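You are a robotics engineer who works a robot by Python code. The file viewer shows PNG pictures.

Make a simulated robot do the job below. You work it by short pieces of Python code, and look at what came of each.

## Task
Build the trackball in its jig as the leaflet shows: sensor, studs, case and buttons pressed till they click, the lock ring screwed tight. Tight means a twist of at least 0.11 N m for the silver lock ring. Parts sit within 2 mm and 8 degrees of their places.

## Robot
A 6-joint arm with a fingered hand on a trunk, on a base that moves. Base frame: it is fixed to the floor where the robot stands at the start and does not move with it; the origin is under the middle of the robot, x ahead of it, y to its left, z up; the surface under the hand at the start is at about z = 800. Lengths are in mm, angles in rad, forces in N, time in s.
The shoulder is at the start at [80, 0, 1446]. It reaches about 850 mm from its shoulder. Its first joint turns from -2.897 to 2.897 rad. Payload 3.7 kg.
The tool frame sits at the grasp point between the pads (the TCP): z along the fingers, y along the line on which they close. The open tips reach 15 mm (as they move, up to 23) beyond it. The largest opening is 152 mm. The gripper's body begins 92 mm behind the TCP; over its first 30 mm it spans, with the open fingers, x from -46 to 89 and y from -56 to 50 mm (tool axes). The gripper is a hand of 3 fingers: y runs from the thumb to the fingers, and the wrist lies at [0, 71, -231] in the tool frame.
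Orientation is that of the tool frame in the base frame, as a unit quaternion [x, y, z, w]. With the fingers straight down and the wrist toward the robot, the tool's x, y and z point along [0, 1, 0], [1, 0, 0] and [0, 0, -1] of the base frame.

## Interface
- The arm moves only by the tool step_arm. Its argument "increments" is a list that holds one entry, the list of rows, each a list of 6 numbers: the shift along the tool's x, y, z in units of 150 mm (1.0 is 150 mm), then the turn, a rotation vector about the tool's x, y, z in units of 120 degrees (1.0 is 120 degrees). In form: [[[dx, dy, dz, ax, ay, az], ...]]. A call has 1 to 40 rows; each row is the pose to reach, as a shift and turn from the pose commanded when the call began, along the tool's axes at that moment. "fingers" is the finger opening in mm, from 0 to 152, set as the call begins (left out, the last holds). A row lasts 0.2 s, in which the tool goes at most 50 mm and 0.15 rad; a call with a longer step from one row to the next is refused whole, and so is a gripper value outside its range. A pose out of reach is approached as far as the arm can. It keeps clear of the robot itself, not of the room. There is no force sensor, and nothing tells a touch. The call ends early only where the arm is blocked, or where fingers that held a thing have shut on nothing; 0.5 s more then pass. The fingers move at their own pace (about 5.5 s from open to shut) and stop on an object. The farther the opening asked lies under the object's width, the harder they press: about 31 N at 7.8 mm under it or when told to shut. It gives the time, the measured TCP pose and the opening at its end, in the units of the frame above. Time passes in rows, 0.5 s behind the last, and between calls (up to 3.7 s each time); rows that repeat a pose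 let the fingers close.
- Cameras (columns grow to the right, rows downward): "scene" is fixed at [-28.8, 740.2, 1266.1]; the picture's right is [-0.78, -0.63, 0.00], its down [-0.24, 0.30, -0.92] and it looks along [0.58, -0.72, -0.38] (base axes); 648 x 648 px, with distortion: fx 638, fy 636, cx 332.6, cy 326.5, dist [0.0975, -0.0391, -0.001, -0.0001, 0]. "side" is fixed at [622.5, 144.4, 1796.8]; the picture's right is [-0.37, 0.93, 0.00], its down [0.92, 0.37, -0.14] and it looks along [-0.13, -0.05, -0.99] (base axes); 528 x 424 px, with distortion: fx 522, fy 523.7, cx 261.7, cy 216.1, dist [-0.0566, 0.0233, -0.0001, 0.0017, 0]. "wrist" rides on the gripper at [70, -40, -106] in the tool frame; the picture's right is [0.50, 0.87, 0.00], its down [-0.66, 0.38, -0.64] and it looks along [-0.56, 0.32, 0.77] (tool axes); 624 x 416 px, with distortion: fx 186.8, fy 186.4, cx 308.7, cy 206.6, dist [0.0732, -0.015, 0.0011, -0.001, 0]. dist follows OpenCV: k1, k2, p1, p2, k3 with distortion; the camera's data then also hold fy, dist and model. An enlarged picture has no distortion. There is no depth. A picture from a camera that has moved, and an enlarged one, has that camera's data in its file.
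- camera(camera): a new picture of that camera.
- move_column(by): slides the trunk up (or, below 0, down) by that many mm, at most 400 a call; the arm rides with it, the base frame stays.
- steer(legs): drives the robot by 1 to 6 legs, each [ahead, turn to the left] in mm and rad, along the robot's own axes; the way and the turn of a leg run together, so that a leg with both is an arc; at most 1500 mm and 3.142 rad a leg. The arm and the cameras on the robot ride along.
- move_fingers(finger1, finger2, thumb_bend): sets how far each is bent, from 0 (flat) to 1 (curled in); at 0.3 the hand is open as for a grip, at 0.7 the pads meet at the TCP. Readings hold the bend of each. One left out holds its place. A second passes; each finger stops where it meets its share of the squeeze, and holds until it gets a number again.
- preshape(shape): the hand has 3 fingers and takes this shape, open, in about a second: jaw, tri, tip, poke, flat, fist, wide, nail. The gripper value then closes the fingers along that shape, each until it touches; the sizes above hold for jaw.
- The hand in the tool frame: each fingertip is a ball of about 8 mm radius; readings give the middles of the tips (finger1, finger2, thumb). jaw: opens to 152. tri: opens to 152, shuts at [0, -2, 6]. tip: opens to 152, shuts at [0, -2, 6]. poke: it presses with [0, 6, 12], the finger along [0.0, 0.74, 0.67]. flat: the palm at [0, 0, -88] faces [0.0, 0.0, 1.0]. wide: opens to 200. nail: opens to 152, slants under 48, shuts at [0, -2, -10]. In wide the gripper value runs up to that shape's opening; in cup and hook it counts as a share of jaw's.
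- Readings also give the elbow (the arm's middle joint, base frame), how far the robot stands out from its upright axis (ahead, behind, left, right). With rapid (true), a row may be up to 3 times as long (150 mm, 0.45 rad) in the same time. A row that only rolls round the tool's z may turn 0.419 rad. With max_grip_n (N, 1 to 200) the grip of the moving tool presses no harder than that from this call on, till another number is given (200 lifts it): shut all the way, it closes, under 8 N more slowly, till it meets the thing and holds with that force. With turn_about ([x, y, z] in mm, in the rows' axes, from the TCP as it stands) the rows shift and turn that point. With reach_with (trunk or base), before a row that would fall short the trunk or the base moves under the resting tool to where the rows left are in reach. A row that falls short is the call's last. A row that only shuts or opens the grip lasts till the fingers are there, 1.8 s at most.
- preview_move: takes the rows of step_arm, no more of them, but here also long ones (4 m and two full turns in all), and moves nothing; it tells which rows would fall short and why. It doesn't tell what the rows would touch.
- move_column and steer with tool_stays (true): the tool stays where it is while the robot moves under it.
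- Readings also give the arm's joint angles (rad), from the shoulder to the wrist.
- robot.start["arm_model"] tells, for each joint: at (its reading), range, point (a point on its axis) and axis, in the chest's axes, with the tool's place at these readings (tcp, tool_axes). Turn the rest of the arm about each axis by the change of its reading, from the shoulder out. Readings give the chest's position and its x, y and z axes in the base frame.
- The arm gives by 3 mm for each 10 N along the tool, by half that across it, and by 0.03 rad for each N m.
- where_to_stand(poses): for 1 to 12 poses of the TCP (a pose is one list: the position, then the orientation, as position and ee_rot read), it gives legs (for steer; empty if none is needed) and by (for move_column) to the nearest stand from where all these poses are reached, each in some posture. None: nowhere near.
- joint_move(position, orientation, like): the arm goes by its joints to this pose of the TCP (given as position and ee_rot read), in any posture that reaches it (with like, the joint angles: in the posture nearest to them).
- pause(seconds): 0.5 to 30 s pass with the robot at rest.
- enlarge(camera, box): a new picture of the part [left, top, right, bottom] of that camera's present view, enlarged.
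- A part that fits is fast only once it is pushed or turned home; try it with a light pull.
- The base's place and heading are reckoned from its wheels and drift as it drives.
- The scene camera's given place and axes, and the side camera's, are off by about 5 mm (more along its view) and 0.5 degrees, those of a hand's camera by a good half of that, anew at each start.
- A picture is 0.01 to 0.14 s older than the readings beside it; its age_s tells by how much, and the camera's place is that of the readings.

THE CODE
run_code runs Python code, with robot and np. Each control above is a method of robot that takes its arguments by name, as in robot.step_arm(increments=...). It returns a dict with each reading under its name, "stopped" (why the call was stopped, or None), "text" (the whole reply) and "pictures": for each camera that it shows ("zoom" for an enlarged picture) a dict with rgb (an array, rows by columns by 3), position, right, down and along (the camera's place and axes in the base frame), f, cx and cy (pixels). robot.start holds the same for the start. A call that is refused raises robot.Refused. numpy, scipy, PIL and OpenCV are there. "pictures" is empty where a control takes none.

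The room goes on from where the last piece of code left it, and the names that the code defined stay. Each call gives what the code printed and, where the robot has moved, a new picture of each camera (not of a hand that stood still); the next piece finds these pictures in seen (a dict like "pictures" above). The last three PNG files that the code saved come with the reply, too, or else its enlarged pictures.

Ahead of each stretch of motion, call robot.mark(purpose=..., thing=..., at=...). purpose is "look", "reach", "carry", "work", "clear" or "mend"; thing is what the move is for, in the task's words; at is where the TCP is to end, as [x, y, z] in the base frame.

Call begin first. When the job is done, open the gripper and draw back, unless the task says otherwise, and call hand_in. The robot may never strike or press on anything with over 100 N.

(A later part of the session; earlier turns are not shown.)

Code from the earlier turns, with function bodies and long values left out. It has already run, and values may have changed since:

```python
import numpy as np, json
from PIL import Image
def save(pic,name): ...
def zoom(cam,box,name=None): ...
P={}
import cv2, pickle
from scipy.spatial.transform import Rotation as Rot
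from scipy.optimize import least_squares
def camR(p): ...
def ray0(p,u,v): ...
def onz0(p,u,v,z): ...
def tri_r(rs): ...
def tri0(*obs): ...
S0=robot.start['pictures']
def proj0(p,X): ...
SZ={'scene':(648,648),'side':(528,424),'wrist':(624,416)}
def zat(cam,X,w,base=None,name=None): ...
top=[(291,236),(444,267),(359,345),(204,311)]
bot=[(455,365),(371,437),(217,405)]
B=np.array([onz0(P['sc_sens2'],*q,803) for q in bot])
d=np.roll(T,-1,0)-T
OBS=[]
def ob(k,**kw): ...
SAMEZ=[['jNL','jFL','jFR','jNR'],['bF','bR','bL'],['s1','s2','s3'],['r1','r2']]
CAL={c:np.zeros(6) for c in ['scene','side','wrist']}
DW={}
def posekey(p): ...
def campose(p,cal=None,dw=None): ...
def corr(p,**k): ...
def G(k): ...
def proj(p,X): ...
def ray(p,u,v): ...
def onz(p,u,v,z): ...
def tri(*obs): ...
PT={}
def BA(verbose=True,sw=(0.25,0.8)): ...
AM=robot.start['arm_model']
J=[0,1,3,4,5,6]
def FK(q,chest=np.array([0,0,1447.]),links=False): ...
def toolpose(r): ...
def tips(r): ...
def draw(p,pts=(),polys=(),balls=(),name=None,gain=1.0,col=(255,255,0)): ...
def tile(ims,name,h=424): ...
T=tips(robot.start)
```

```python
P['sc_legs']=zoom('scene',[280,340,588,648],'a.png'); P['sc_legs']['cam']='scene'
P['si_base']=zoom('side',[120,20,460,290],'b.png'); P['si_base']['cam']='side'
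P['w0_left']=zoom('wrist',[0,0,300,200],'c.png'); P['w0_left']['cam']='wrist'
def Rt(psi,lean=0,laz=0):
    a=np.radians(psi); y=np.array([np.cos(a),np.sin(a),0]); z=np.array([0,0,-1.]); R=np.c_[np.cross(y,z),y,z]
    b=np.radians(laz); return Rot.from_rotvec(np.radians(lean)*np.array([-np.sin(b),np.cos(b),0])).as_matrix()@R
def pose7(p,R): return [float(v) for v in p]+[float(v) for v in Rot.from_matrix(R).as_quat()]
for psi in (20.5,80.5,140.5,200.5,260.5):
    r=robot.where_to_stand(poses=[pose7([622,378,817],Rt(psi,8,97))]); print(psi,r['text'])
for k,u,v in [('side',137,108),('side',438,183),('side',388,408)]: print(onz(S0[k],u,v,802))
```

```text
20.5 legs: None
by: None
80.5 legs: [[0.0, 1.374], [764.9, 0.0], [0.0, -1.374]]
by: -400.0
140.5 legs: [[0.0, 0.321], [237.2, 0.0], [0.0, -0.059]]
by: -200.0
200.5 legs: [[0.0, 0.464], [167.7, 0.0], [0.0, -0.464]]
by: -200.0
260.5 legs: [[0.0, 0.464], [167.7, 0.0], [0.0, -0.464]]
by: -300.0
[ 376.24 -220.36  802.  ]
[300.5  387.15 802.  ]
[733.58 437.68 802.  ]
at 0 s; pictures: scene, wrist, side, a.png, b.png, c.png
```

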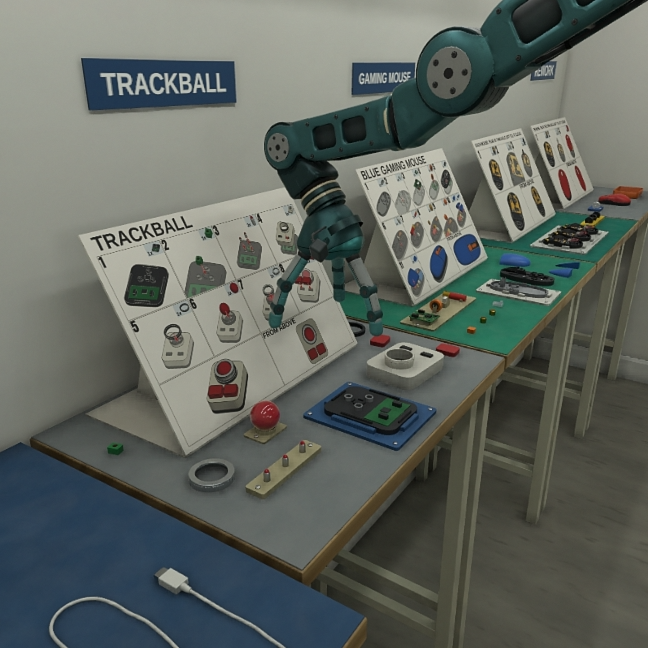

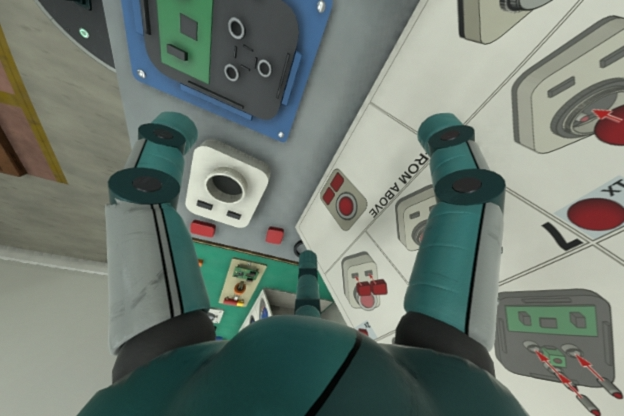

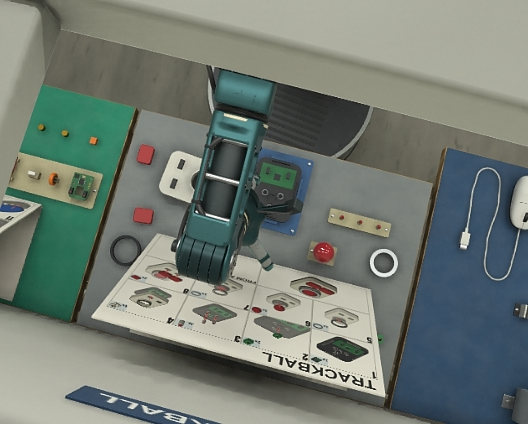

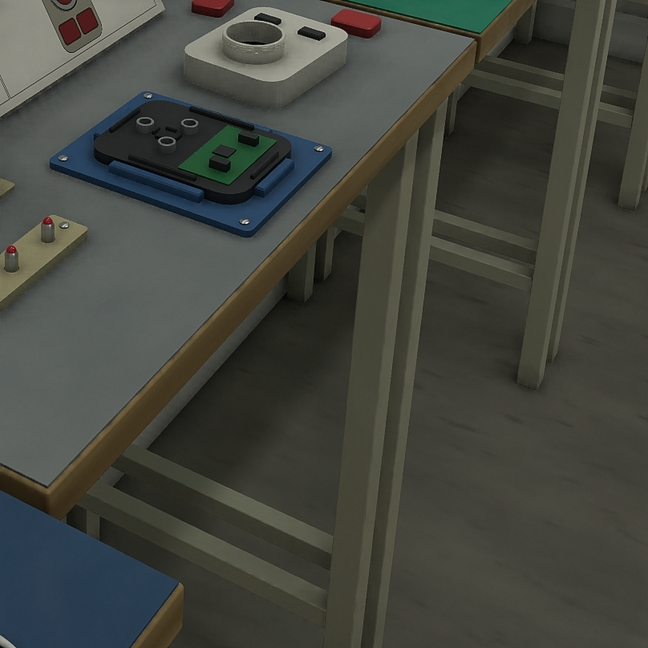

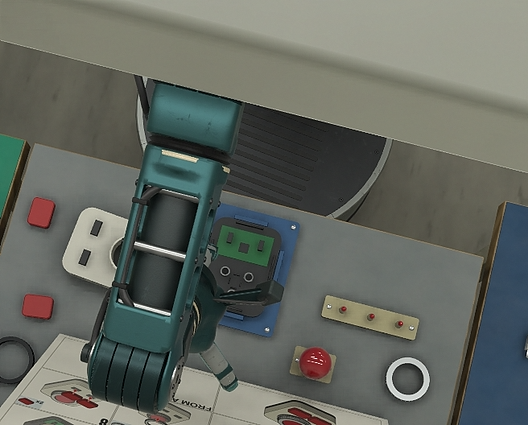

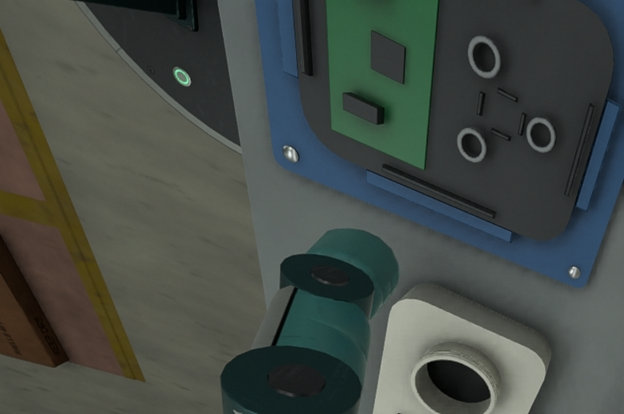

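```python
LIM=np.array(AM['range'])
def IK(p,R,base,chz,q0):
    Rb=Rot.from_euler('z',base[2]).as_matrix(); pl=Rb.T@(np.array(p,float)-[base[0],base[1],0]); Rl=Rb.T@R
    def f(x):
        q=np.zeros(7); q[J]=x; a,b=FK(q,np.array([0,0,chz])); return np.r_[a-pl,200*Rot.from_matrix(b@Rl.T).as_rotvec()]
    s=least_squares(f,np.clip(np.array(q0)[J],LIM[J,0]+1e-3,LIM[J,1]-1e-3),bounds=(LIM[J,0],LIM[J,1]),max_nfev=60)
    q=np.zeros(7); q[J]=s.x; return q,np.linalg.norm(s.fun)
def arc(legs,b=(0,0,0)):
    x,y,h=b
    for d,t in legs:
        c=d*np.sinc(t/2/np.pi); x+=c*np.cos(h+t/2); y+=c*np.sin(h+t/2); h+=t
    return np.array([x,y,h])
# table legs from the scene picture: foot of the next table's leg gives the inset
print('green table front right leg foot',onz('sc_legs',533,390,0),onz('sc_legs',517,383,0),onz('sc_legs',543,380,0))
print('green front right corner',onz(S0['scene'],595,264,802),'grey fr',onz('sc_legs',476,39,802),'grey fl',onz('sc_legs',48,489,802),'blue',onz('sc_legs',180,583,802))
qs=[0,1.2,0,0.8,0,-1.8,0]
for legs in ([[130,0.7]],[[150,0.8]],[[160,0.95]],[[45,0.52],[110,0.08]],[[30,0.6],[120,0.05]]):
    b=arc(legs); print(legs,b,'legs dist',np.linalg.norm(np.array([[345,350],[415,-175],[275,430]])-b[:2],axis=1))
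    for chz in (1150,1200,1250):
        q,e=IK([622,378,820],Rt(20.5,8.5,85),b,chz,qs); q2,e2=IK([649,-135,823],Rt(-143),b,chz,[1,1.2,0,1,0.7,-1,1.5])
        print('  ',chz,q,round(e,1),q2,round(e2,1))
```

```text
green table front right leg foot [ 488.07 -829.7     0.  ] [ 511.62 -829.1     0.  ] [ 486.17 -859.35    0.  ]
green front right corner [ 452.02 -860.64  802.  ] grey fr [ 373.21 -208.75  802.  ] grey fl [303.56 379.07 802.  ] blue [223.72 383.04 802.  ]
[[130, 0.7]] [119.64  43.67   0.7 ] legs dist [380.29 367.5  416.4 ]
   1150 [ 0.1   1.36  0.    0.03  0.07 -2.01  0.32] 40.7 [ 1.29  0.76  0.    1.43  0.68 -1.85  2.22] 0.0
   1200 [ 0.11  1.3   0.    0.03  0.07 -2.01  0.29] 21.0 [ 1.29  0.7   0.    1.36  0.66 -1.74  2.14] 0.0
   1250 [ 0.11  1.17  0.    0.17  0.07 -2.01  0.28] 26.2 [ 1.29  0.65  0.    1.25  0.65 -1.62  2.04] 0.0
[[150, 0.8]] [134.5   56.87   0.8 ] legs dist [360.88 363.92 398.71]
   1150 [ 0.22  1.35  0.    0.03  0.06 -2.01  0.31] 49.6 [ 1.43  0.77  0.    1.42  0.7  -1.87  2.19] 0.0
   1200 [ 0.23  1.29  0.    0.03  0.06 -2.01  0.28] 20.8 [ 1.43  0.71  0.    1.34  0.68 -1.76  2.1 ] 0.0
   1250 [ 0.23  1.19  0.    0.11  0.05 -2.01  0.26] 15.6 [ 1.43  0.66  0.    1.23  0.66 -1.64  2.  ] 0.0
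[[160, 0.95]] [137.    70.45   0.95] legs dist [348.44 370.85 385.12]
   1150 [ 0.41  1.34  0.    0.03  0.03 -2.01  0.27] 53.3 [ 1.6   0.83  0.    1.3   0.7  -1.83  2.13] 0.0
   1200 [ 0.41  1.28  0.    0.03  0.03 -2.01  0.24] 23.0 [ 1.6   0.77  0.    1.23  0.68 -1.73  2.04] 0.0
   1250 [ 0.41  1.19  0.    0.09  0.02 -2.01  0.23] 12.6 [ 1.6   0.73  0.    1.11  0.67 -1.61  1.95] 0.0
[[45, 0.52], [110, 0.08]] [136.17  69.85   0.6 ] legs dist [349.42 371.08 385.98]
   1150 [ 0.01  1.34  0.    0.03  0.07 -2.01  0.33] 55.5 [ 1.24  0.75  0.    1.47  0.71 -1.9   2.2 ] 0.0
   1200 [ 0.01  1.28  0.    0.03  0.06 -2.01  0.3 ] 24.7 [ 1.24  0.68  0.    1.4   0.68 -1.79  2.11] 0.0
   1250 [ 0.02  1.2   0.    0.08  0.06 -2.01  0.28] 9.7 [ 1.24  0.63  0.    1.29  0.67 -1.67  2.01] 0.0
[[30, 0.6], [120, 0.05]] [125.54  78.94   0.65] legs dist [348.77 385.06 381.55]
   1150 [ 0.09  1.34  0.    0.03  0.05 -2.01  0.29] 53.4 [ 1.3   0.8   0.    1.36  0.7  -1.86  2.16] 0.0
   1200 [ 0.1   1.28  0.    0.03  0.04 -2.01  0.26] 23.1 [ 1.3   0.74  0.    1.29  0.68 -1.75  2.07] 0.0
   1250 [ 0.1   1.19  0.    0.09  0.04 -2.01  0.24] 12.2 [ 1.3   0.69  0.    1.18  0.67 -1.63  1.97] 0.0
at 0 s; pictures: none, as the robot has not moved
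```

```python
# analytic IK (spherical wrist)
q00=np.zeros(7); p00,R00,L00=FK(q00,np.zeros(3),True); print(L00,p00,R00)
WT=R00.T@(L00[4]-p00); print('wrist in tool',WT)
def axes_at(q):
    R=np.eye(3); A=[]
    for j in J:
        a=np.array(AM['axis'][j]); a=a/np.linalg.norm(a); A.append(R@a); R=R@Rot.from_rotvec(a*(q[j]-AM['at'][j])).as_matrix()
    return np.array(A)
print(axes_at(q00))
```

```text
[[  79.9     0.     98.3 ]
 [  79.9     0.      0.1 ]
 [ 114.98   -0.01 -341.18]
 [  79.92   -0.05 -424.99]
 [  79.85   -0.1  -602.92]
 [  79.85   -0.   -672.91]] [ 173.89   -0.01 -824.93] [[-0.    0.77  0.64]
 [ 1.    0.   -0.  ]
 [-0.    0.64 -0.77]]
wrist in tool [  -0.09   70.69 -230.51]
[[ 0.  0. -1.]
 [ 0. -1.  0.]
 [ 0. -1. -0.]
 [ 0. -0. -1.]
 [-0. -1.  0.]
 [ 0.  0. -1.]]
at 0 s; pictures: none, as the robot has not moved
```

```python
U=L00[2]-L00[1]; F=L00[4]-L00[2]; LU=np.hypot(U[0],U[2]); LF=np.hypot(F[0],F[2]); aU=np.arctan2(U[0],-U[2]); aF=np.arctan2(F[0],-F[2])
def rz(a): c,s=np.cos(a),np.sin(a); return np.array([[c,-s,0],[s,c,0],[0,0,1]])
def ry(a): c,s=np.cos(a),np.sin(a); return np.array([[c,0,s],[0,1,0],[-s,0,c]])
def wrap(a): return (a+np.pi)%(2*np.pi)-np.pi
def AIK(p,R,base,chz,flip=False):
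    Rb=rz(base[2]); w=Rb.T@(np.array(p,float)+R@WT-[base[0],base[1],chz])-[79.9,0,0]; Rl=Rb.T@R
    D=np.linalg.norm(w); c=(D*D-LU*LU-LF*LF)/(2*LU*LF)
    if c>1: return None,-(D-LU-LF)/100
    e=np.arccos(c); q=np.zeros(7); q[0]=-np.arctan2(w[1],w[0])
    q[1]=np.arctan2(np.hypot(w[0],w[1]),-w[2])-np.arctan2(LF*np.sin(e),LU+LF*np.cos(e))-aU; q[3]=e+aU-aF
    M=(rz(-q[0])@ry(-q[1]-q[3])).T@Rl@R00.T   # = rz(-q4) ry(-q5) rz(-q6)
    b=np.arccos(np.clip(M[2,2],-1,1)); a=np.arctan2(M[1,2],M[0,2]); g=np.arctan2(M[2,1],-M[2,0])
    if flip: a,b,g=wrap(a+np.pi),-b,wrap(g+np.pi)
    q[4],q[5],q[6]=-a,-b,-g
    m=min(np.min(np.minimum(q-LIM[:,0],LIM[:,1]-q)[J]),(LU+LF-D)/100)
    return q,m
print(LU,LF,AIK(*toolpose(robot.start),(0,0,0),1447))
def rng(p,base,chz,lean=0,laz=0,m0=0.02):
    return ''.join('#' if AIK(p,Rt(s,lean,laz),base,chz)[1]>m0 else '.' for s in range(-180,181,10))
print('psi_rel -180..180')
for chz in (1480,1400,1300,1200):
    for d in (250,300,350,400,450,500,550,600): print(chz,d,rng([80+d,0,825],(0,0,0),chz),' z860',rng([80+d,0,860],(0,0,0),chz))
```

```text
343.08210361238724 264.08536394066135 (array([-0.12,  0.86,  0.  ,  0.46,  0.08, -2.01,  0.13]), np.float64(-0.007845088189470939))
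psi_rel -180..180
1480 250 .##############.......##############.  z860 .############...........############.
1480 300 .###################################.  z860 .############...........############.
1480 350 .###################################.  z860 .##############.......##############.
1480 400 .###########.............###########.  z860 .###############.....###############.
1480 450 .#######.....................#######.  z860 .#########.................#########.
1480 500 .#.................................#.  z860 .#####.........................#####.
1480 550 .....................................  z860 .....................................
1480 600 .....................................  z860 .....................................
1400 250 .##########...............##########.  z860 .#########.................#########.
1400 300 .##########...............##########.  z860 .#########.................#########.
1400 350 .###########.............###########.  z860 .##########...............##########.
1400 400 .#############.........#############.  z860 .###########.............###########.
1400 450 .############...........############.  z860 .#################.#################.
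1400 500 .########...................########.  z860 .##########...............##########.
1400 550 .###.............................###.  z860 .######.......................######.
1400 600 .....................................  z860 .....................................
1300 250 .#######.....................#######.  z860 .######.......................######.
1300 300 .########...................########.  z860 .#######.....................#######.
1300 350 .########...................########.  z860 .#######.....................#######.
1300 400 .#########.................#########.  z860 .########...................########.
1300 450 .##########...............##########.  z860 .#########.................#########.
1300 500 .#############.........#############.  z860 .##########...............##########.
1300 550 .########...................########.  z860 .##########...............##########.
1300 600 .####...........................####.  z860 .#####.........................#####.
1200 250 .....................................  z860 .....................................
1200 300 ..###...........................###..  z860 .....................................
1200 350 ..####.........................####..  z860 ..##.............................##..
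1200 400 ..#####.......................#####..  z860 ..###...........................###..
1200 450 ..######.....................######..  z860 ..#####.......................#####..
1200 500 .########...................########.  z860 ..######.....................######..
1200 550 .###########.............###########.  z860 .#########.................#########.
1200 600 .#######.....................#######.  z860 .########...................########.
at 0 s; pictures: none, as the robot has not moved
```

```python
P['sc_body']=zoom('scene',[262,170,392,300]); P['sc_body']['cam']='scene'
p0,R0=toolpose(robot.start)
def circ(c,r,R=np.eye(3),n=72):
    t=np.linspace(0,2*np.pi,n+1); return np.array(c,float)+np.c_[r*np.cos(t),r*np.sin(t),0*t]@R.T
draw('sc_body',polys=[circ(p0+[0,0,z],46) for z in (92,110,125,141)],name='a.png',gain=1.8)
def onplane(p,u,v,X,n):
    o,d=ray(p,u,v); n=np.array(n,float); return o+d*((np.array(X)-o)@n)/(d@n)
def az(a): a=np.radians(a); return np.array([np.cos(a),np.sin(a),0])
for uv in [(238,372),(240,350),(252,315),(268,285),(235,390),(183,462),(172,530),(160,565)]:
    X=onplane('sc_hand',*uv,p0,az(150))-p0; print(uv,round(X@az(60),1),round(X[2],1))
for uv in [(415,345),(410,370),(405,310),(385,270)]:
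    X=onplane('sc_hand',*uv,p0,az(130))-p0; print(uv,round(X@az(220),1),round(X[2],1))
print('plate edge',onz('sc_sens',92,184,802),onz('sc_sens',551,386,802),'wedge',onz('sc_sens',332,78,805),onz('sc_sens',415,108,805))
n=az(96.75)
for k in ('lbl','ltl','lens'): print(k,PT[k]@n,PT[k]@az(6.75))
print(onz('sc_sens',92,184,802)@n,onz('sc_sens',551,386,802)@n)
```

```text
(238, 372) 49.6 100.7
(240, 350) 48.4 112.2
(252, 315) 41.9 130.0
(268, 285) 33.2 144.9
(235, 390) 51.3 91.3
(183, 462) 79.9 55.1
(172, 530) 86.7 18.2
(160, 565) 93.8 -0.8
(415, 345) 45.1 111.5
(410, 370) 42.9 98.0
(405, 310) 39.4 130.0
(385, 270) 28.5 150.7
plate edge [732.43 355.08 802.  ] [544.95 332.54 802.  ] wedge [729.94 272.71 805.  ] [694.   267.35 805.  ]
lbl 266.4668545967464 577.4735977527462
ltl 265.9880326601583 726.8111731722596
lens 303.201217133059 662.1461181815797
266.5325801140556 266.1815059024341
at 0 s; pictures: a.png
```

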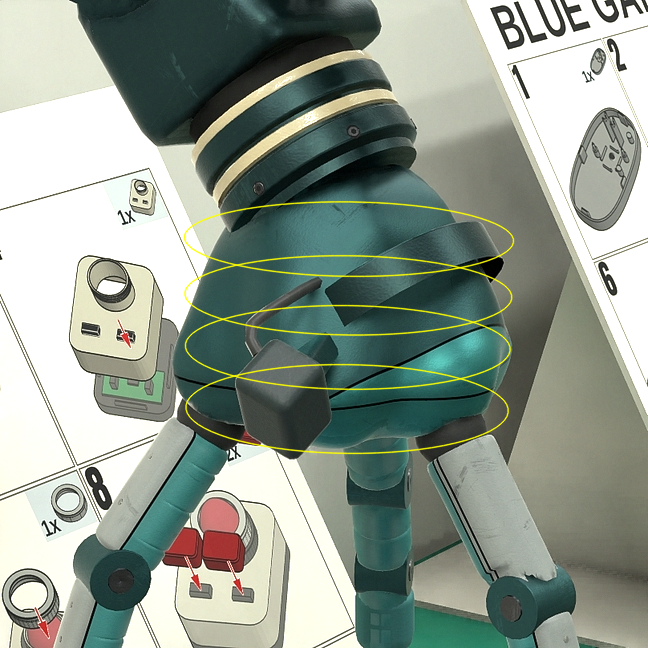

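```python
def leaf_frame():
    o=PT['lbl']; e1=PT['ltl']-o; H=np.linalg.norm(e1); e1=e1/H; e2=az(6.75-90); e3=np.cross(e1,e2)
    if e3[2]>0: e3=-e3
    return o,np.c_[e1,e2,e3],np.array([H,LEAFW,7.])
LEAFW=417.
def dleaf(X):
    o,E,S=leaf_frame(); c=(X-o)@E; return np.linalg.norm(np.maximum(np.maximum(-c,c-S),0),axis=1)
def seg(a,b,r,n=12): return [np.r_[np.array(a)+(np.array(b,float)-a)*t,r] for t in np.linspace(0,1,n)]
def handpts(w=26):
    H=[]; rt=w/2+8
    for z in np.linspace(-92,-137,10): H+=[np.r_[q,4] for q in circ([0,0,z],47)]
    for a in (30,150,270):
        d=az(a); k=[d*39+[0,0,-95],d*(44+0.33*(rt-8))+[0,0,-50],d*(23+0.72*(rt-8))+[0,0,-10],d*rt+[0,0,10]]
        for i in range(3): H+=seg(k[i],k[i+1],12)
    H+=seg([70,-40,-110],[78,-45,-120],20,3)+seg([70,-40,-118],[25,-25,-140],12)
    H+=seg([0,5,-150],WT,42)+[np.r_[WT,52]]
    return np.array(H)
def clear(p,R,w=26,chz=None,base=(0,0,0)):
    H=handpts(w); d=dleaf(H[:,:3]@R.T+p)-H[:,3]; i=np.argmin(d); out=[round(d[i],1),H[i,:3].round()]
    if chz:
        q,m=AIK(p,R,base,chz)
        if q is not None:
            L=FK(q,np.array([0,0,chz]),True)[2]; A=np.array(seg(L[2],L[4],50)); out.append(round((dleaf(A[:,:3])-50).min()))
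        out+=[round(m,2),q]
    return out
sens=np.array([621.9,378.3,811.])
for lean in (8,10,12):
    for laz in (97,115,130,145,160):
        R=Rt(200.5,lean,laz); p=sens-R@[0,0,9.5]
        print(lean,laz,clear(p,R,26,1130),'tip dz f1,f2,th',np.array([(R@(az(a)*15.3))[2] for a in (30,150,270)]))
```

```text
8 97 [np.float64(-1.0), array([ 37.,  21., -79.]), np.float64(-0.08), None] tip dz f1,f2,th [ 2.04 -1.54 -0.5 ]
8 115 [np.float64(-3.3), array([ 37.,  21., -79.]), 77, np.float64(0.01), array([-0.69,  1.28,  0.  ,  0.36, -0.38, -1.02, -2.76])] tip dz f1,f2,th [ 1.75 -1.92  0.17]
8 130 [np.float64(-5.6), array([ 37.,  21., -79.]), 80, np.float64(0.09), array([-0.7 ,  1.17,  0.  ,  0.59, -0.36, -1.1 , -2.8 ])] tip dz f1,f2,th [ 1.38 -2.09  0.71]
8 145 [np.float64(-8.1), array([ 37.,  21., -79.]), 82, np.float64(0.18), array([-0.69,  1.11,  0.  ,  0.72, -0.35, -1.13, -2.81])] tip dz f1,f2,th [ 0.92 -2.12  1.21]
8 160 [np.float64(-11.0), array([ 37.,  21., -79.]), 83, np.float64(0.18), array([-0.69,  1.06,  0.  ,  0.82, -0.33, -1.14, -2.82])] tip dz f1,f2,th [ 0.39 -2.01  1.62]
10 97 [np.float64(1.2), array([ 37.,  22., -75.]), np.float64(-0.13), None] tip dz f1,f2,th [ 2.55 -1.93 -0.62]
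10 115 [np.float64(-1.6), array([ 38.,  22., -70.]), np.float64(-0.01), None] tip dz f1,f2,th [ 2.19 -2.4   0.21]
10 130 [np.float64(-4.4), array([ 38.,  22., -70.]), 85, np.float64(0.09), array([-0.71,  1.17,  0.  ,  0.58, -0.41, -1.09, -2.79])] tip dz f1,f2,th [ 1.73 -2.61  0.89]
10 145 [np.float64(-7.3), array([ 37.,  22., -75.]), 88, np.float64(0.19), array([-0.71,  1.1 ,  0.  ,  0.74, -0.39, -1.13, -2.81])] tip dz f1,f2,th [ 1.14 -2.65  1.5 ]
10 160 [np.float64(-10.7), array([ 37.,  22., -75.]), 89, np.float64(0.18), array([-0.7 ,  1.04,  0.  ,  0.86, -0.36, -1.14, -2.82])] tip dz f1,f2,th [ 0.48 -2.5   2.02]
12 97 [np.float64(3.2), array([ 38.,  22., -70.]), np.float64(-0.17), None] tip dz f1,f2,th [ 3.05 -2.31 -0.74]
12 115 [np.float64(-0.2), array([ 39.,  22., -66.]), np.float64(-0.04), None] tip dz f1,f2,th [ 2.62 -2.87  0.25]
12 130 [np.float64(-3.3), array([ 39.,  22., -66.]), 90, np.float64(0.09), array([-0.72,  1.17,  0.  ,  0.57, -0.45, -1.09, -2.78])] tip dz f1,f2,th [ 2.07 -3.13  1.06]
12 145 [np.float64(-6.6), array([ 38.,  22., -70.]), 93, np.float64(0.2), array([-0.72,  1.08,  0.  ,  0.76, -0.43, -1.12, -2.8 ])] tip dz f1,f2,th [ 1.37 -3.17  1.8 ]
12 160 [np.float64(-10.5), array([ 38.,  22., -70.]), 94, np.float64(0.18), array([-0.71,  1.02,  0.  ,  0.89, -0.4 , -1.13, -2.82])] tip dz f1,f2,th [ 0.58 -3.    2.42]
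at 0 s; pictures: none, as the robot has not moved
```

```python
H26=handpts(26)
def cl(p,R,H=H26):
    d=dleaf(H[:,:3]@R.T+p)-H[:,3]; i=np.argmin(d); return d[i],H[i,:3].round()
for psi in np.arange(20.5,380,15):
    out=[]
    for lean in (0,6,8,10,12):
        best=max([(cl(sens-Rt(psi,lean,laz)@[0,0,9.5],Rt(psi,lean,laz))[0],laz) for laz in range(40,200,10)])
        out.append((lean,round(float(best[0]),1),best[1]))
    print(psi,out)
for lean in (8,10,12):
    for laz in (97,115,130,145,160):
        R=Rt(260.5,lean,laz); p=sens-R@[0,0,9.5]
        print(lean,laz,clear(p,R,26,1130),'tip dz f1,f2,th',np.array([(R@(az(a)*15.3))[2] for a in (30,150,270)]))
```

```text
20.5 [(0, -4.4, 190), (6, -2.2, 90), (8, 1.6, 80), (10, 5.2, 90), (12, 8.8, 80)]
35.5 [(0, -4.0, 190), (6, -2.2, 90), (8, 1.6, 80), (10, 5.2, 90), (12, 8.8, 80)]
50.5 [(0, -7.9, 190), (6, -2.3, 80), (8, -0.3, 80), (10, 1.8, 90), (12, 4.0, 90)]
65.5 [(0, -11.4, 190), (6, -3.6, 60), (8, -1.0, 60), (10, 1.5, 50), (12, 4.0, 50)]
80.5 [(0, -9.4, 190), (6, -2.3, 80), (8, 1.2, 70), (10, 4.1, 70), (12, 7.7, 60)]
95.5 [(0, -4.0, 190), (6, -2.2, 90), (8, 1.6, 80), (10, 5.2, 90), (12, 8.8, 80)]
110.5 [(0, -4.0, 190), (6, -2.2, 90), (8, 1.6, 80), (10, 5.2, 90), (12, 8.8, 80)]
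125.5 [(0, -4.0, 190), (6, -2.2, 90), (8, 1.6, 80), (10, 5.2, 90), (12, 8.6, 90)]
140.5 [(0, -11.7, 190), (6, -4.0, 190), (8, -2.0, 120), (10, 0.6, 130), (12, 3.5, 130)]
155.5 [(0, -20.0, 190), (6, -14.6, 40), (8, -11.8, 40), (10, -8.8, 40), (12, -5.8, 40)]
170.5 [(0, -7.9, 190), (6, -2.3, 80), (8, -0.4, 70), (10, 1.6, 70), (12, 3.3, 70)]
185.5 [(0, -11.4, 190), (6, -3.6, 60), (8, -1.0, 60), (10, 1.5, 50), (12, 4.0, 50)]
200.5 [(0, -9.4, 190), (6, -2.3, 80), (8, 1.2, 70), (10, 4.1, 70), (12, 7.7, 60)]
215.5 [(0, -6.1, 190), (6, -2.2, 90), (8, 1.6, 80), (10, 5.2, 90), (12, 8.8, 80)]
230.5 [(0, -7.7, 190), (6, -2.2, 90), (8, 1.6, 80), (10, 5.2, 90), (12, 8.8, 80)]
245.5 [(0, -10.2, 190), (6, -2.2, 90), (8, 1.6, 80), (10, 5.2, 90), (12, 8.8, 80)]
260.5 [(0, -13.8, 190), (6, -2.2, 90), (8, 1.5, 90), (10, 5.2, 90), (12, 8.7, 90)]
275.5 [(0, -18.0, 190), (6, -3.0, 110), (8, 0.2, 110), (10, 4.4, 100), (12, 7.9, 100)]
290.5 [(0, -22.9, 190), (6, -4.7, 140), (8, -2.3, 120), (10, 0.5, 120), (12, 2.4, 120)]
305.5 [(0, -32.5, 190), (6, -10.6, 160), (8, -8.7, 140), (10, -6.7, 140), (12, -4.3, 130)]
320.5 [(0, -45.4, 190), (6, -21.4, 180), (8, -13.6, 180), (10, -10.2, 150), (12, -5.5, 140)]
335.5 [(0, -52.0, 190), (6, -27.4, 100), (8, -18.9, 100), (10, -10.4, 100), (12, -1.9, 100)]
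350.5 [(0, -35.5, 190), (6, -10.4, 90), (8, -2.0, 90), (10, 5.2, 90), (12, 8.8, 80)]
365.5 [(0, -17.1, 190), (6, -2.2, 90), (8, 1.6, 80), (10, 5.2, 90), (12, 8.8, 80)]
8 97 [np.float64(1.3), array([  4.,  47., -97.]), np.float64(-0.25), None] tip dz f1,f2,th [ 1.54  0.5  -2.04]
8 115 [np.float64(-0.2), array([  4.,  47., -92.]), np.float64(-0.15), None] tip dz f1,f2,th [ 1.92 -0.17 -1.75]
8 130 [np.float64(-2.5), array([  8.,  46., -92.]), np.float64(-0.06), None] tip dz f1,f2,th [ 2.09 -0.71 -1.38]
8 145 [np.float64(-4.0), array([  8.,  46., -92.]), 39, np.float64(0.02), array([-0.58,  1.27,  0.  ,  0.4 ,  0.42, -1.17,  2.2 ])] tip dz f1,f2,th [ 2.12 -1.21 -0.92]
8 160 [np.float64(-4.0), array([  8.,  46., -92.]), 42, np.float64(0.09), array([-0.57,  1.18,  0.  ,  0.59,  0.43, -1.23,  2.23])] tip dz f1,f2,th [ 2.01 -1.62 -0.39]
10 97 [np.float64(4.6), array([  4.,  47., -92.]), np.float64(-0.28), None] tip dz f1,f2,th [ 1.93  0.62 -2.55]
10 115 [np.float64(2.9), array([  8.,  46., -92.]), np.float64(-0.16), None] tip dz f1,f2,th [ 2.4  -0.21 -2.19]
10 130 [np.float64(0.6), array([ 12.,  45., -92.]), np.float64(-0.05), None] tip dz f1,f2,th [ 2.61 -0.89 -1.73]
10 145 [np.float64(-2.8), array([ 12.,  45., -92.]), 44, np.float64(0.05), array([-0.59,  1.23,  0.  ,  0.5 ,  0.37, -1.2 ,  2.23])] tip dz f1,f2,th [ 2.65 -1.5  -1.14]
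10 160 [np.float64(-4.0), array([ 12.,  45., -92.]), 48, np.float64(0.14), array([-0.58,  1.14,  0.  ,  0.67,  0.39, -1.25,  2.24])] tip dz f1,f2,th [ 2.5  -2.02 -0.48]
12 97 [np.float64(8.3), array([  4.,  47., -92.]), np.float64(-0.32), None] tip dz f1,f2,th [ 2.31  0.74 -3.05]
12 115 [np.float64(6.3), array([  8.,  46., -92.]), np.float64(-0.17), None] tip dz f1,f2,th [ 2.87 -0.25 -2.62]
12 130 [np.float64(3.5), array([ 12.,  45., -92.]), np.float64(-0.04), None] tip dz f1,f2,th [ 3.13 -1.06 -2.07]
12 145 [np.float64(-0.4), array([ 12.,  45., -92.]), 49, np.float64(0.08), array([-0.6 ,  1.2 ,  0.  ,  0.56,  0.33, -1.22,  2.24])] tip dz f1,f2,th [ 3.17 -1.8  -1.37]
12 160 [np.float64(-4.0), array([ 16.,  44., -92.]), 54, np.float64(0.19), array([-0.59,  1.11,  0.  ,  0.74,  0.36, -1.26,  2.25])] tip dz f1,f2,th [ 3.   -2.42 -0.58]
at 0 s; pictures: none, as the robot has not moved
```

```python
from scipy.interpolate import PchipInterpolator
CMD=dict(p=np.array([533.8,62.4,923.8]),psi=0.,lv=np.zeros(2))   # lv: lean vector (deg) in base xy
LOG=[]; last=robot.start
def Rv(psi,lv): return Rt(psi,np.hypot(*lv),np.degrees(np.arctan2(lv[1],lv[0])))
def state(): return np.r_[CMD['p'],CMD['psi'],CMD['lv']]
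def W(p=None,psi=None,lv=None,d=None):
    s=state()
    if p is not None: s[:3]=p
    if d is not None: s[:3]+=d
    if psi is not None: s[3]=psi
    if lv is not None: s[4:]=lv
    return s
def path(wps,v=32,w=0.12,nmin=2,ease=3):
    S=np.array([state()]+list(wps)); D=np.diff(S,axis=0)
    c=np.maximum(np.linalg.norm(D[:,:3],axis=1)/v,np.radians(np.linalg.norm(D[:,3:],axis=1))/w)+1e-6
    t=np.r_[0,np.cumsum(np.sqrt(c))]; f=PchipInterpolator(t,S); Q=f(np.linspace(0,t[-1],600)); D=np.diff(Q,axis=0)
    s=np.r_[0,np.cumsum(np.maximum(np.linalg.norm(D[:,:3],axis=1)/v,np.radians(np.linalg.norm(D[:,3:],axis=1))/w)+1e-9)]
    n=nmin
    while True:
        k=np.arange(n); sp=np.minimum(1,np.minimum(k+1,n-k)/ease)
        if sp.sum()>=s[-1]: break
        n+=1
    ss=np.cumsum(sp)/sp.sum()*s[-1]
    return np.array([np.interp(ss,s,Q[:,i]) for i in range(6)]).T
def rows_of(Q):
    R=Rv(CMD['psi'],CMD['lv'])
    return [[float(x) for x in np.r_[R.T@(q[:3]-CMD['p'])/150,Rot.from_matrix(R.T@Rv(q[3],q[4:])).as_rotvec()/np.radians(120)]] for q in Q]
def check(Q,w=26,chz=None,base=None,prev=True):
    chz=chz or last['chest position'][2]; base=last['robot x, y, heading'] if base is None else base; H=handpts(w)
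    m=[AIK(q[:3],Rv(q[3],q[4:]),base,chz)[1] for q in Q]; c=[cl(q[:3],Rv(q[3],q[4:]),H)[0] for q in Q]
    print('rows',len(Q),'min joint margin',round(min(m),3),'at',int(np.argmin(m)),'leaflet',round(min(c),1),'at',int(np.argmin(c)))
    if prev and len(Q)<=40: print(robot.preview_move(increments=[rows_of(Q)])['text'][:400])
def report(r):
    global last; last=r; p,R=toolpose(r); LOG.append((state(),{k:v for k,v in r.items() if k not in('pictures','text')}))
    e=Rot.from_matrix(R@Rv(CMD['psi'],CMD['lv']).T).as_rotvec()
    print('t',r['time'],'stopped',r['stopped'],'pos',p,'meas-cmd',p-CMD['p'],'rot err deg',np.degrees(e),'w',r['width'],'chest',r['chest position'],'base',r['robot x, y, heading'])
    print('   tips',r['fingertips'],'bend',r['bend'],'q',r['joint angles'])
def run(Q,hold=0,**kw):
    Q=np.vstack([Q]+[Q[-1:]]*hold); r=robot.step_arm(increments=[rows_of(Q)],**kw)
    CMD.update(p=Q[-1,:3].copy(),psi=float(Q[-1,3]),lv=Q[-1,4:].copy()); report(r)
    if r['stopped']: print(r['text'])
    return r
def mark(purpose,thing,at): robot.mark(purpose=purpose,thing=thing,at=[float(x) for x in at[:3]])
Q=path([W([515,190,935],-55),W([500,390,935],-99.5)]); check(Q,152)
print('wall',onz('sc_sens',2,206,802)@az(6.75),onz('sc_sens',328,43,802)@az(6.75),'table left edge',onz('sc_sens',2,360,802)@n,onz('sc_sens',560,645,802)@n)
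LV=10*az(100)[:2]; Rs=Rv(-99.5,LV)
for chz in (1130,1160,1190): print(AIK(sens-Rs@[0,0,9.5],Rs,(65,0,0),chz))
```

```text
rows 17 min joint margin -0.046 at 3 leaflet 12.1 at 8
would fall short: row 3, 4, 5 (row 3: joint 5 at its end (1 is at the shoulder); short by 13.0 mm and 0.122 rad; another posture of the arm reaches the last pose; with reach_with the robot looks for a place from which the rows are in reach)
fingertips at the last pose, as now bent (base frame): [[565.0, 337.0, 928.0], [421.0, 361.0, 928.0], [514.0, 473.0, 928.0]]
wall 780.2457177322415 781.0396956744664 table left edge 339.794114212076 341.5381677065329
(array([-0.65,  1.09,  0.  ,  0.83,  0.32, -1.48,  2.41]), np.float64(0.2613317951726026))
(array([-0.65,  1.06,  0.  ,  0.78,  0.32, -1.41,  2.39]), np.float64(0.21705927917003692))
(array([-0.65,  1.04,  0.  ,  0.7 ,  0.33, -1.32,  2.36]), np.float64(0.1578807586547805))
at 0 s; pictures: scene, wrist, side
```

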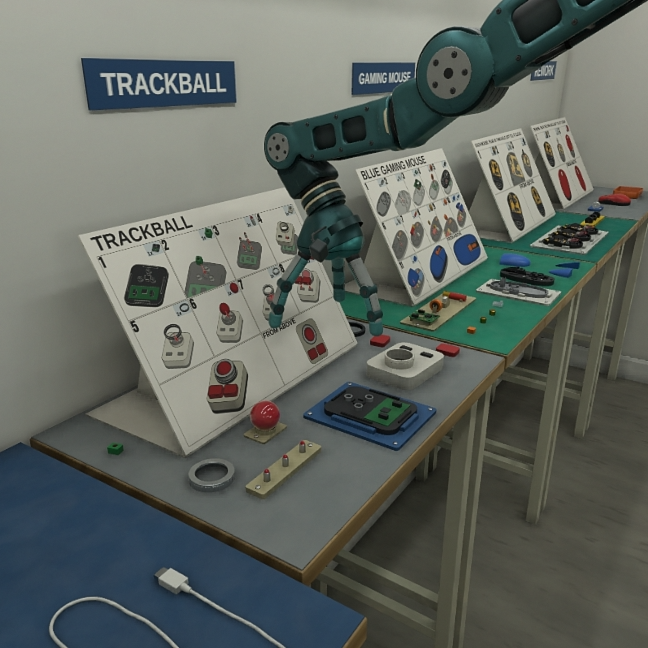

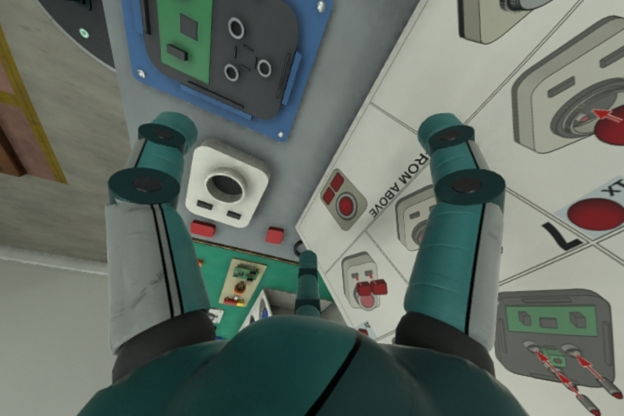

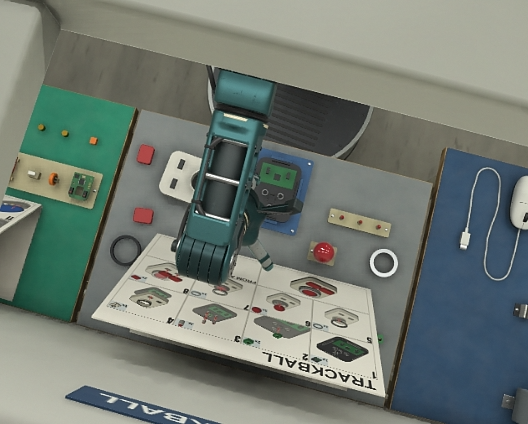

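```python
Q=path([W([515,140,915],-35,[-4,0]),W([495,385,915],-99.5,[0,0])],v=26,w=0.11); check(Q,120,prev=False)
pv=robot.preview_move(increments=[rows_of(Q)])['text']; print(pv)
if 'would fall short' not in pv or 'none' in pv.split('\n')[0].lower():
    mark('reach','sensor',[622,380,820]); r=run(Q,fingers=26)
    print({k:v for k,v in r['pictures']['wrist'].items() if k!='rgb'} if r['pictures'] else None)
```

```text
rows 18 min joint margin -0.059 at 2 leaflet 22.7 at 10
would fall short: row 2, 3, 4, 5 (row 2: joint 5 at its end (1 is at the shoulder); short by 7.0 mm and 0.07 rad; another posture of the arm reaches the last pose; with reach_with the robot looks for a place from which the rows are in reach)
fingertips at the last pose, as now bent (base frame): [[560.0, 332.0, 908.0], [416.0, 356.0, 908.0], [509.0, 468.0, 908.0]]
at 0 s; pictures: scene, wrist, side
```

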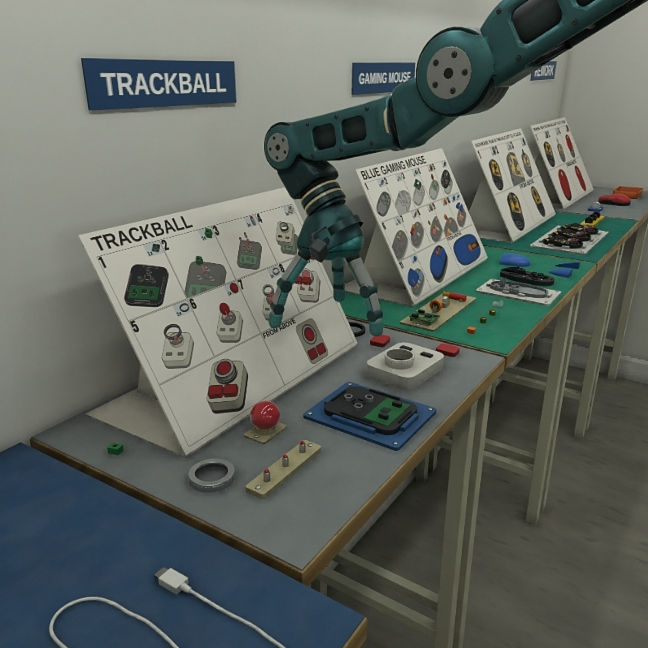

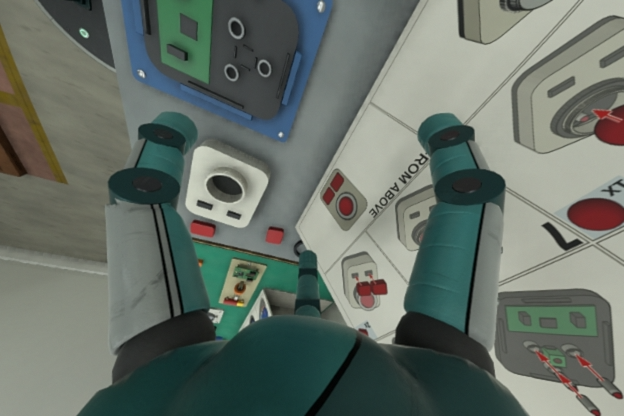

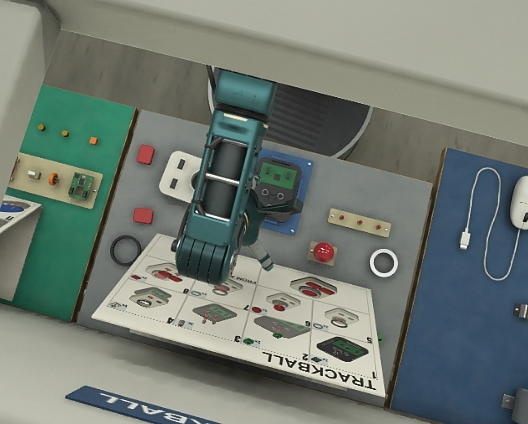

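```python
H140=handpts(140)
def margins(Q,chz,base=(0,0,0)): return np.array([AIK(q[:3],Rv(q[3],q[4:]),base,chz)[1] for q in Q])
res=[]
for x in (520,530,540):
  for y in (100,130,160):
    for z in (895,905,915):
      for ps in (-25,-40):
        Q=path([W([x,y,z],ps),W([495,385,915],-99.5)],v=26,w=0.11); m=margins(Q,1447)
        res.append((round(m[1:].min(),3),round(m[0],3),x,y,z,ps,round(min(cl(q[:3],Rv(q[3],q[4:]),H140)[0] for q in Q))))
for x in sorted(res)[::-1][:12]: print(x)
```

```text
(np.float64(0.025), np.float64(0.009), 530, 100, 915, -25, 4)
(np.float64(0.025), np.float64(0.005), 520, 160, 915, -25, 6)
(np.float64(0.024), np.float64(0.011), 520, 160, 905, -40, 1)
(np.float64(0.023), np.float64(0.014), 520, 130, 905, -25, 5)
(np.float64(0.021), np.float64(0.013), 520, 100, 895, -40, 3)
(np.float64(0.021), np.float64(0.01), 530, 160, 915, -40, -3)
(np.float64(0.021), np.float64(0.005), 520, 100, 905, -25, 8)
(np.float64(0.019), np.float64(0.005), 520, 130, 905, -40, 5)
(np.float64(0.016), np.float64(0.012), 530, 100, 905, -40, -1)
(np.float64(0.016), np.float64(0.004), 530, 130, 915, -40, 0)
(np.float64(0.013), np.float64(0.016), 520, 130, 895, -40, 0)
(np.float64(0.012), np.float64(0.003), 520, 100, 905, -40, 8)
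at 0 s; pictures: none, as the robot has not moved
```

```python
Q=path([W([520,100,905],-25),W([485,250,910],-68),W([495,385,915],-99.5)],v=24,w=0.10); check(Q,140,prev=False)
def ok(Q):
    pv=robot.preview_move(increments=[rows_of(Q)])['text']; print(pv.split('\n')[0]); return 'row' not in pv.split('\n')[0].split('(')[0].replace('no row','')
if ok(Q):
    mark('reach','sensor',[622,380,820]); r=run(Q,fingers=26)
    print({k:v for k,v in r['pictures']['wrist'].items() if k!='rgb'} if r['pictures'] else None)
```

```text
rows 20 min joint margin 0.018 at 1 leaflet 14.8 at 5
every row is in reach
at 0 s; pictures: scene, wrist, side
```

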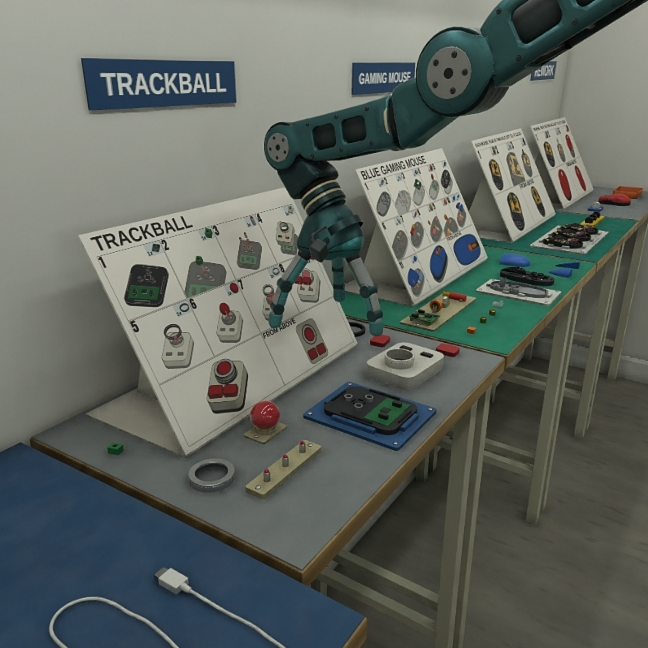

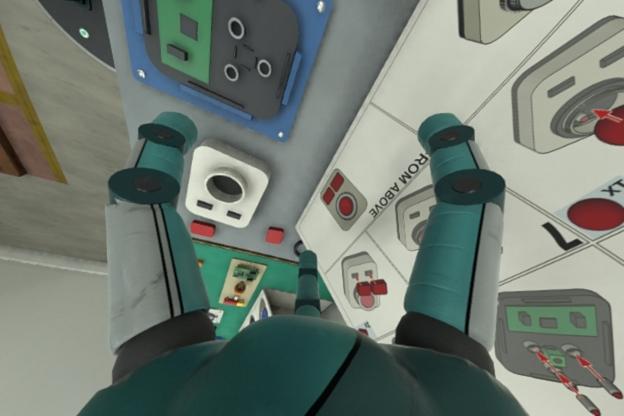

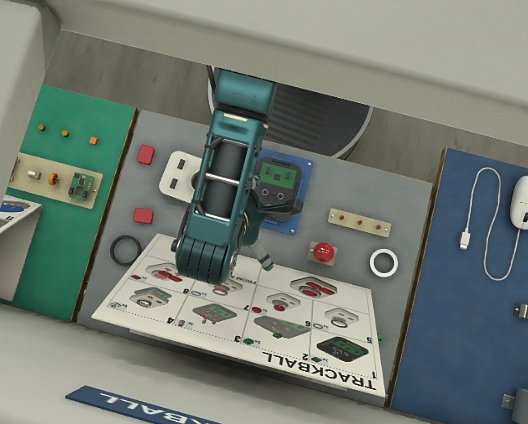

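```python
def ok(Q):
    pv=robot.preview_move(increments=[rows_of(Q)])['text'].split('\n')[0]
    if 'every row is in reach' not in pv: print(pv)
    return 'every row is in reach' in pv
mark('reach','sensor',[622,380,820]); r=run(Q,fingers=26)
print({k:v for k,v in r['pictures']['wrist'].items() if k!='rgb'} if r['pictures'] else None); print(r['text'])
```

```text
t 4.5 stopped None pos [494.5 384.8 914.1] meas-cmd [-0.5 -0.2 -0.9] rot err deg [-0.01 -0.11 -0.14] w 25.5 chest [1.3, -0.3, 1447.0] base [-0.8, -0.5, -0.001]
   tips [[17.3, 11.3, 6.4], [-17.7, 11.1, 6.2], [-0.9, -20.7, 6.7]] bend [0.63, 0.63, 0.63] q [-0.665, 0.747, 0.0, 0.672, 0.564, -0.942, 2.176]
None
time: 4.5
position: [494.5, 384.8, 914.1]
ee_rot: [0.996, -0.084, 0.001, 0.0]
width: 25.5
shape: jaw
bend: [0.63, 0.63, 0.63]
fingertips: [[17.3, 11.3, 6.4], [-17.7, 11.1, 6.2], [-0.9, -20.7, 6.7]]
joint angles: [-0.665, 0.747, 0.0, 0.672, 0.564, -0.942, 2.176]
elbow: [280.8, 156.2, 1221.1]
joints allow a turn about the tool's z of: [0.524, -0.175]
trunk travel left (down, up): [-806.0, 34.0]
robot x, y, heading: [-0.8, -0.5, -0.001]
stands out: [596.0, 268.0, 452.0, 304.0]
chest position: [1.3, -0.3, 1447.0]
chest axes: [[1.0, 0.0, 0.0], [0.0, 1.0, -0.0002], [0.0, 0.0002, 1.0]]
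at 4 s; pictures: scene, wrist, side
```

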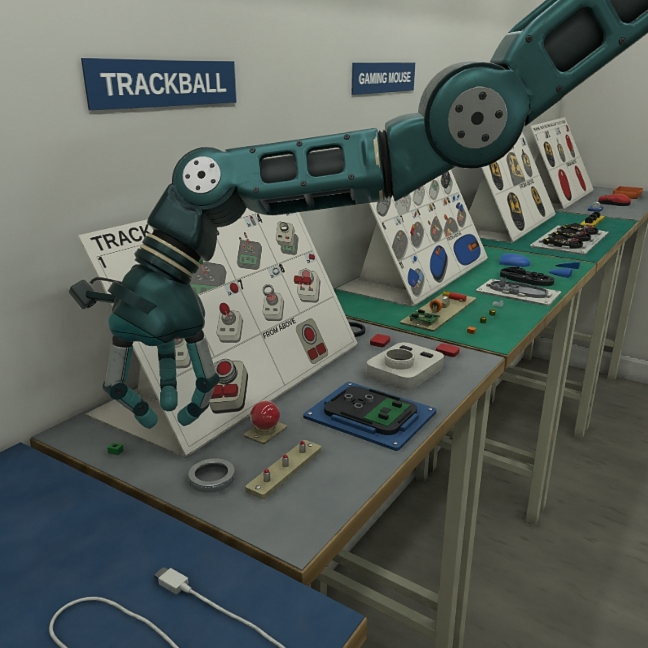

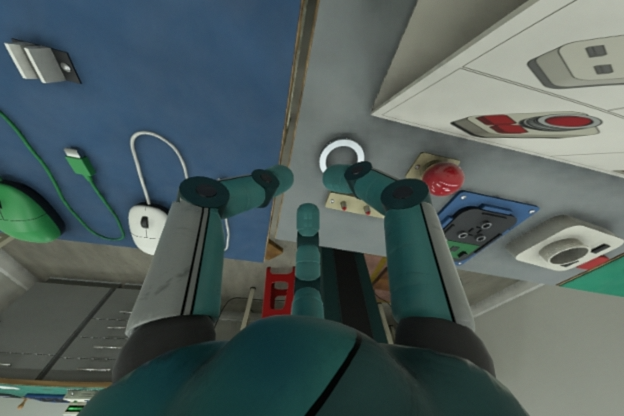

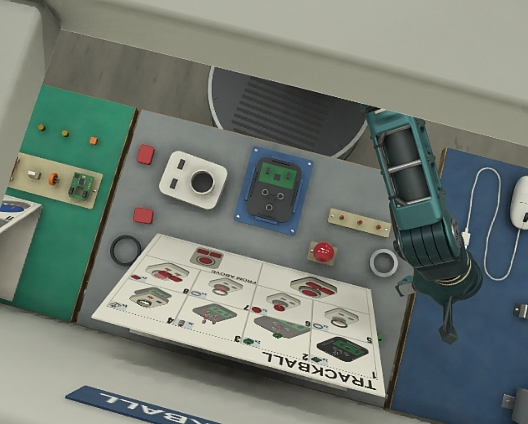

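```python
def wpic():
    p=robot.camera(camera='wrist')['pictures']['wrist']; p['cam']='wrist'; return p
def Z(key,cam,box,name=None):
    P[key]=zoom(cam,box,name); P[key]['cam']=cam; return P[key]
R1=last; Wp=wpic(); p,R=toolpose(last); print((Wp['position']-p)@R, (Wp['position']-CMD['p'])@Rv(CMD['psi'],CMD['lv']))
Z('w1_jig','wrist',[425,175,555,275],'a.png'); Z('w1_st','wrist',[305,130,440,220],'b.png')
Z('si1_jig','side',[222,142,326,240],'c.png')
Z('si1_case','side',[150,145,238,216]); Z('si1_bn','side',[125,138,165,170]); Z('si1_bf','side',[123,200,163,232]); Z('si1_br','side',[92,222,168,283])
Z('si1_seat','side',[255,184,291,213]); Z('si1_ring','side',[360,243,410,283]); Z('si1_ball','side',[298,232,348,272])
Z('sc1_hand','scene',[55,235,255,435]); Z('si1_hand','side',[385,240,515,350]); Z('w1_fing','wrist',[160,120,450,310])
Z('sc1_case','scene',[358,325,452,419]); Z('sc1_bf','scene',[345,312,400,367]); Z('sc1_bn','scene',[428,330,468,370]); Z('sc1_ring','scene',[180,445,242,507]); Z('sc1_ball','scene',[235,390,295,450]); Z('sc1_jig','scene',[316,360,424,468]); Z('sc1_leaf','scene',[250,245,340,335]);
```

```text
[  70.91  -40.63 -105.95] [  70.34  -40.16 -105.2 ]
at 4 s; pictures: a.png, b.png, c.png
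```

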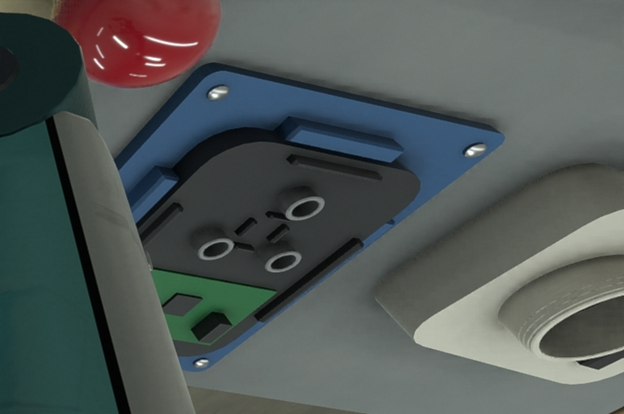

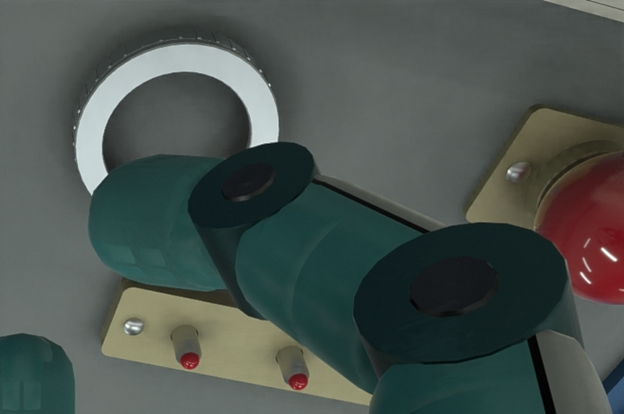

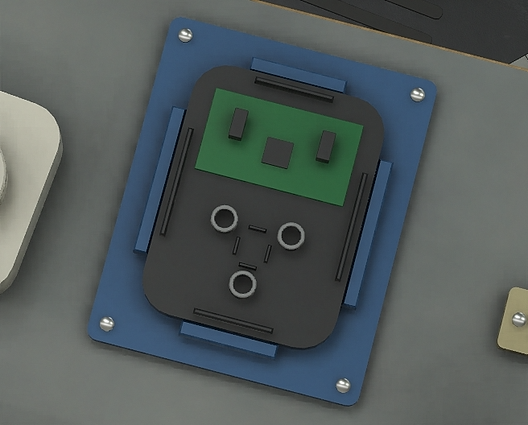

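```python
T=tips(last)
draw('sc1_hand',T,balls=[(t,8) for t in T],name='a.png',gain=1.6); draw('w1_fing',T,balls=[(t,8) for t in T],name='b.png',gain=1.3); save(P['sc1_leaf'],'c.png')
```

```text
at 4 s; pictures: a.png, b.png, c.png
```

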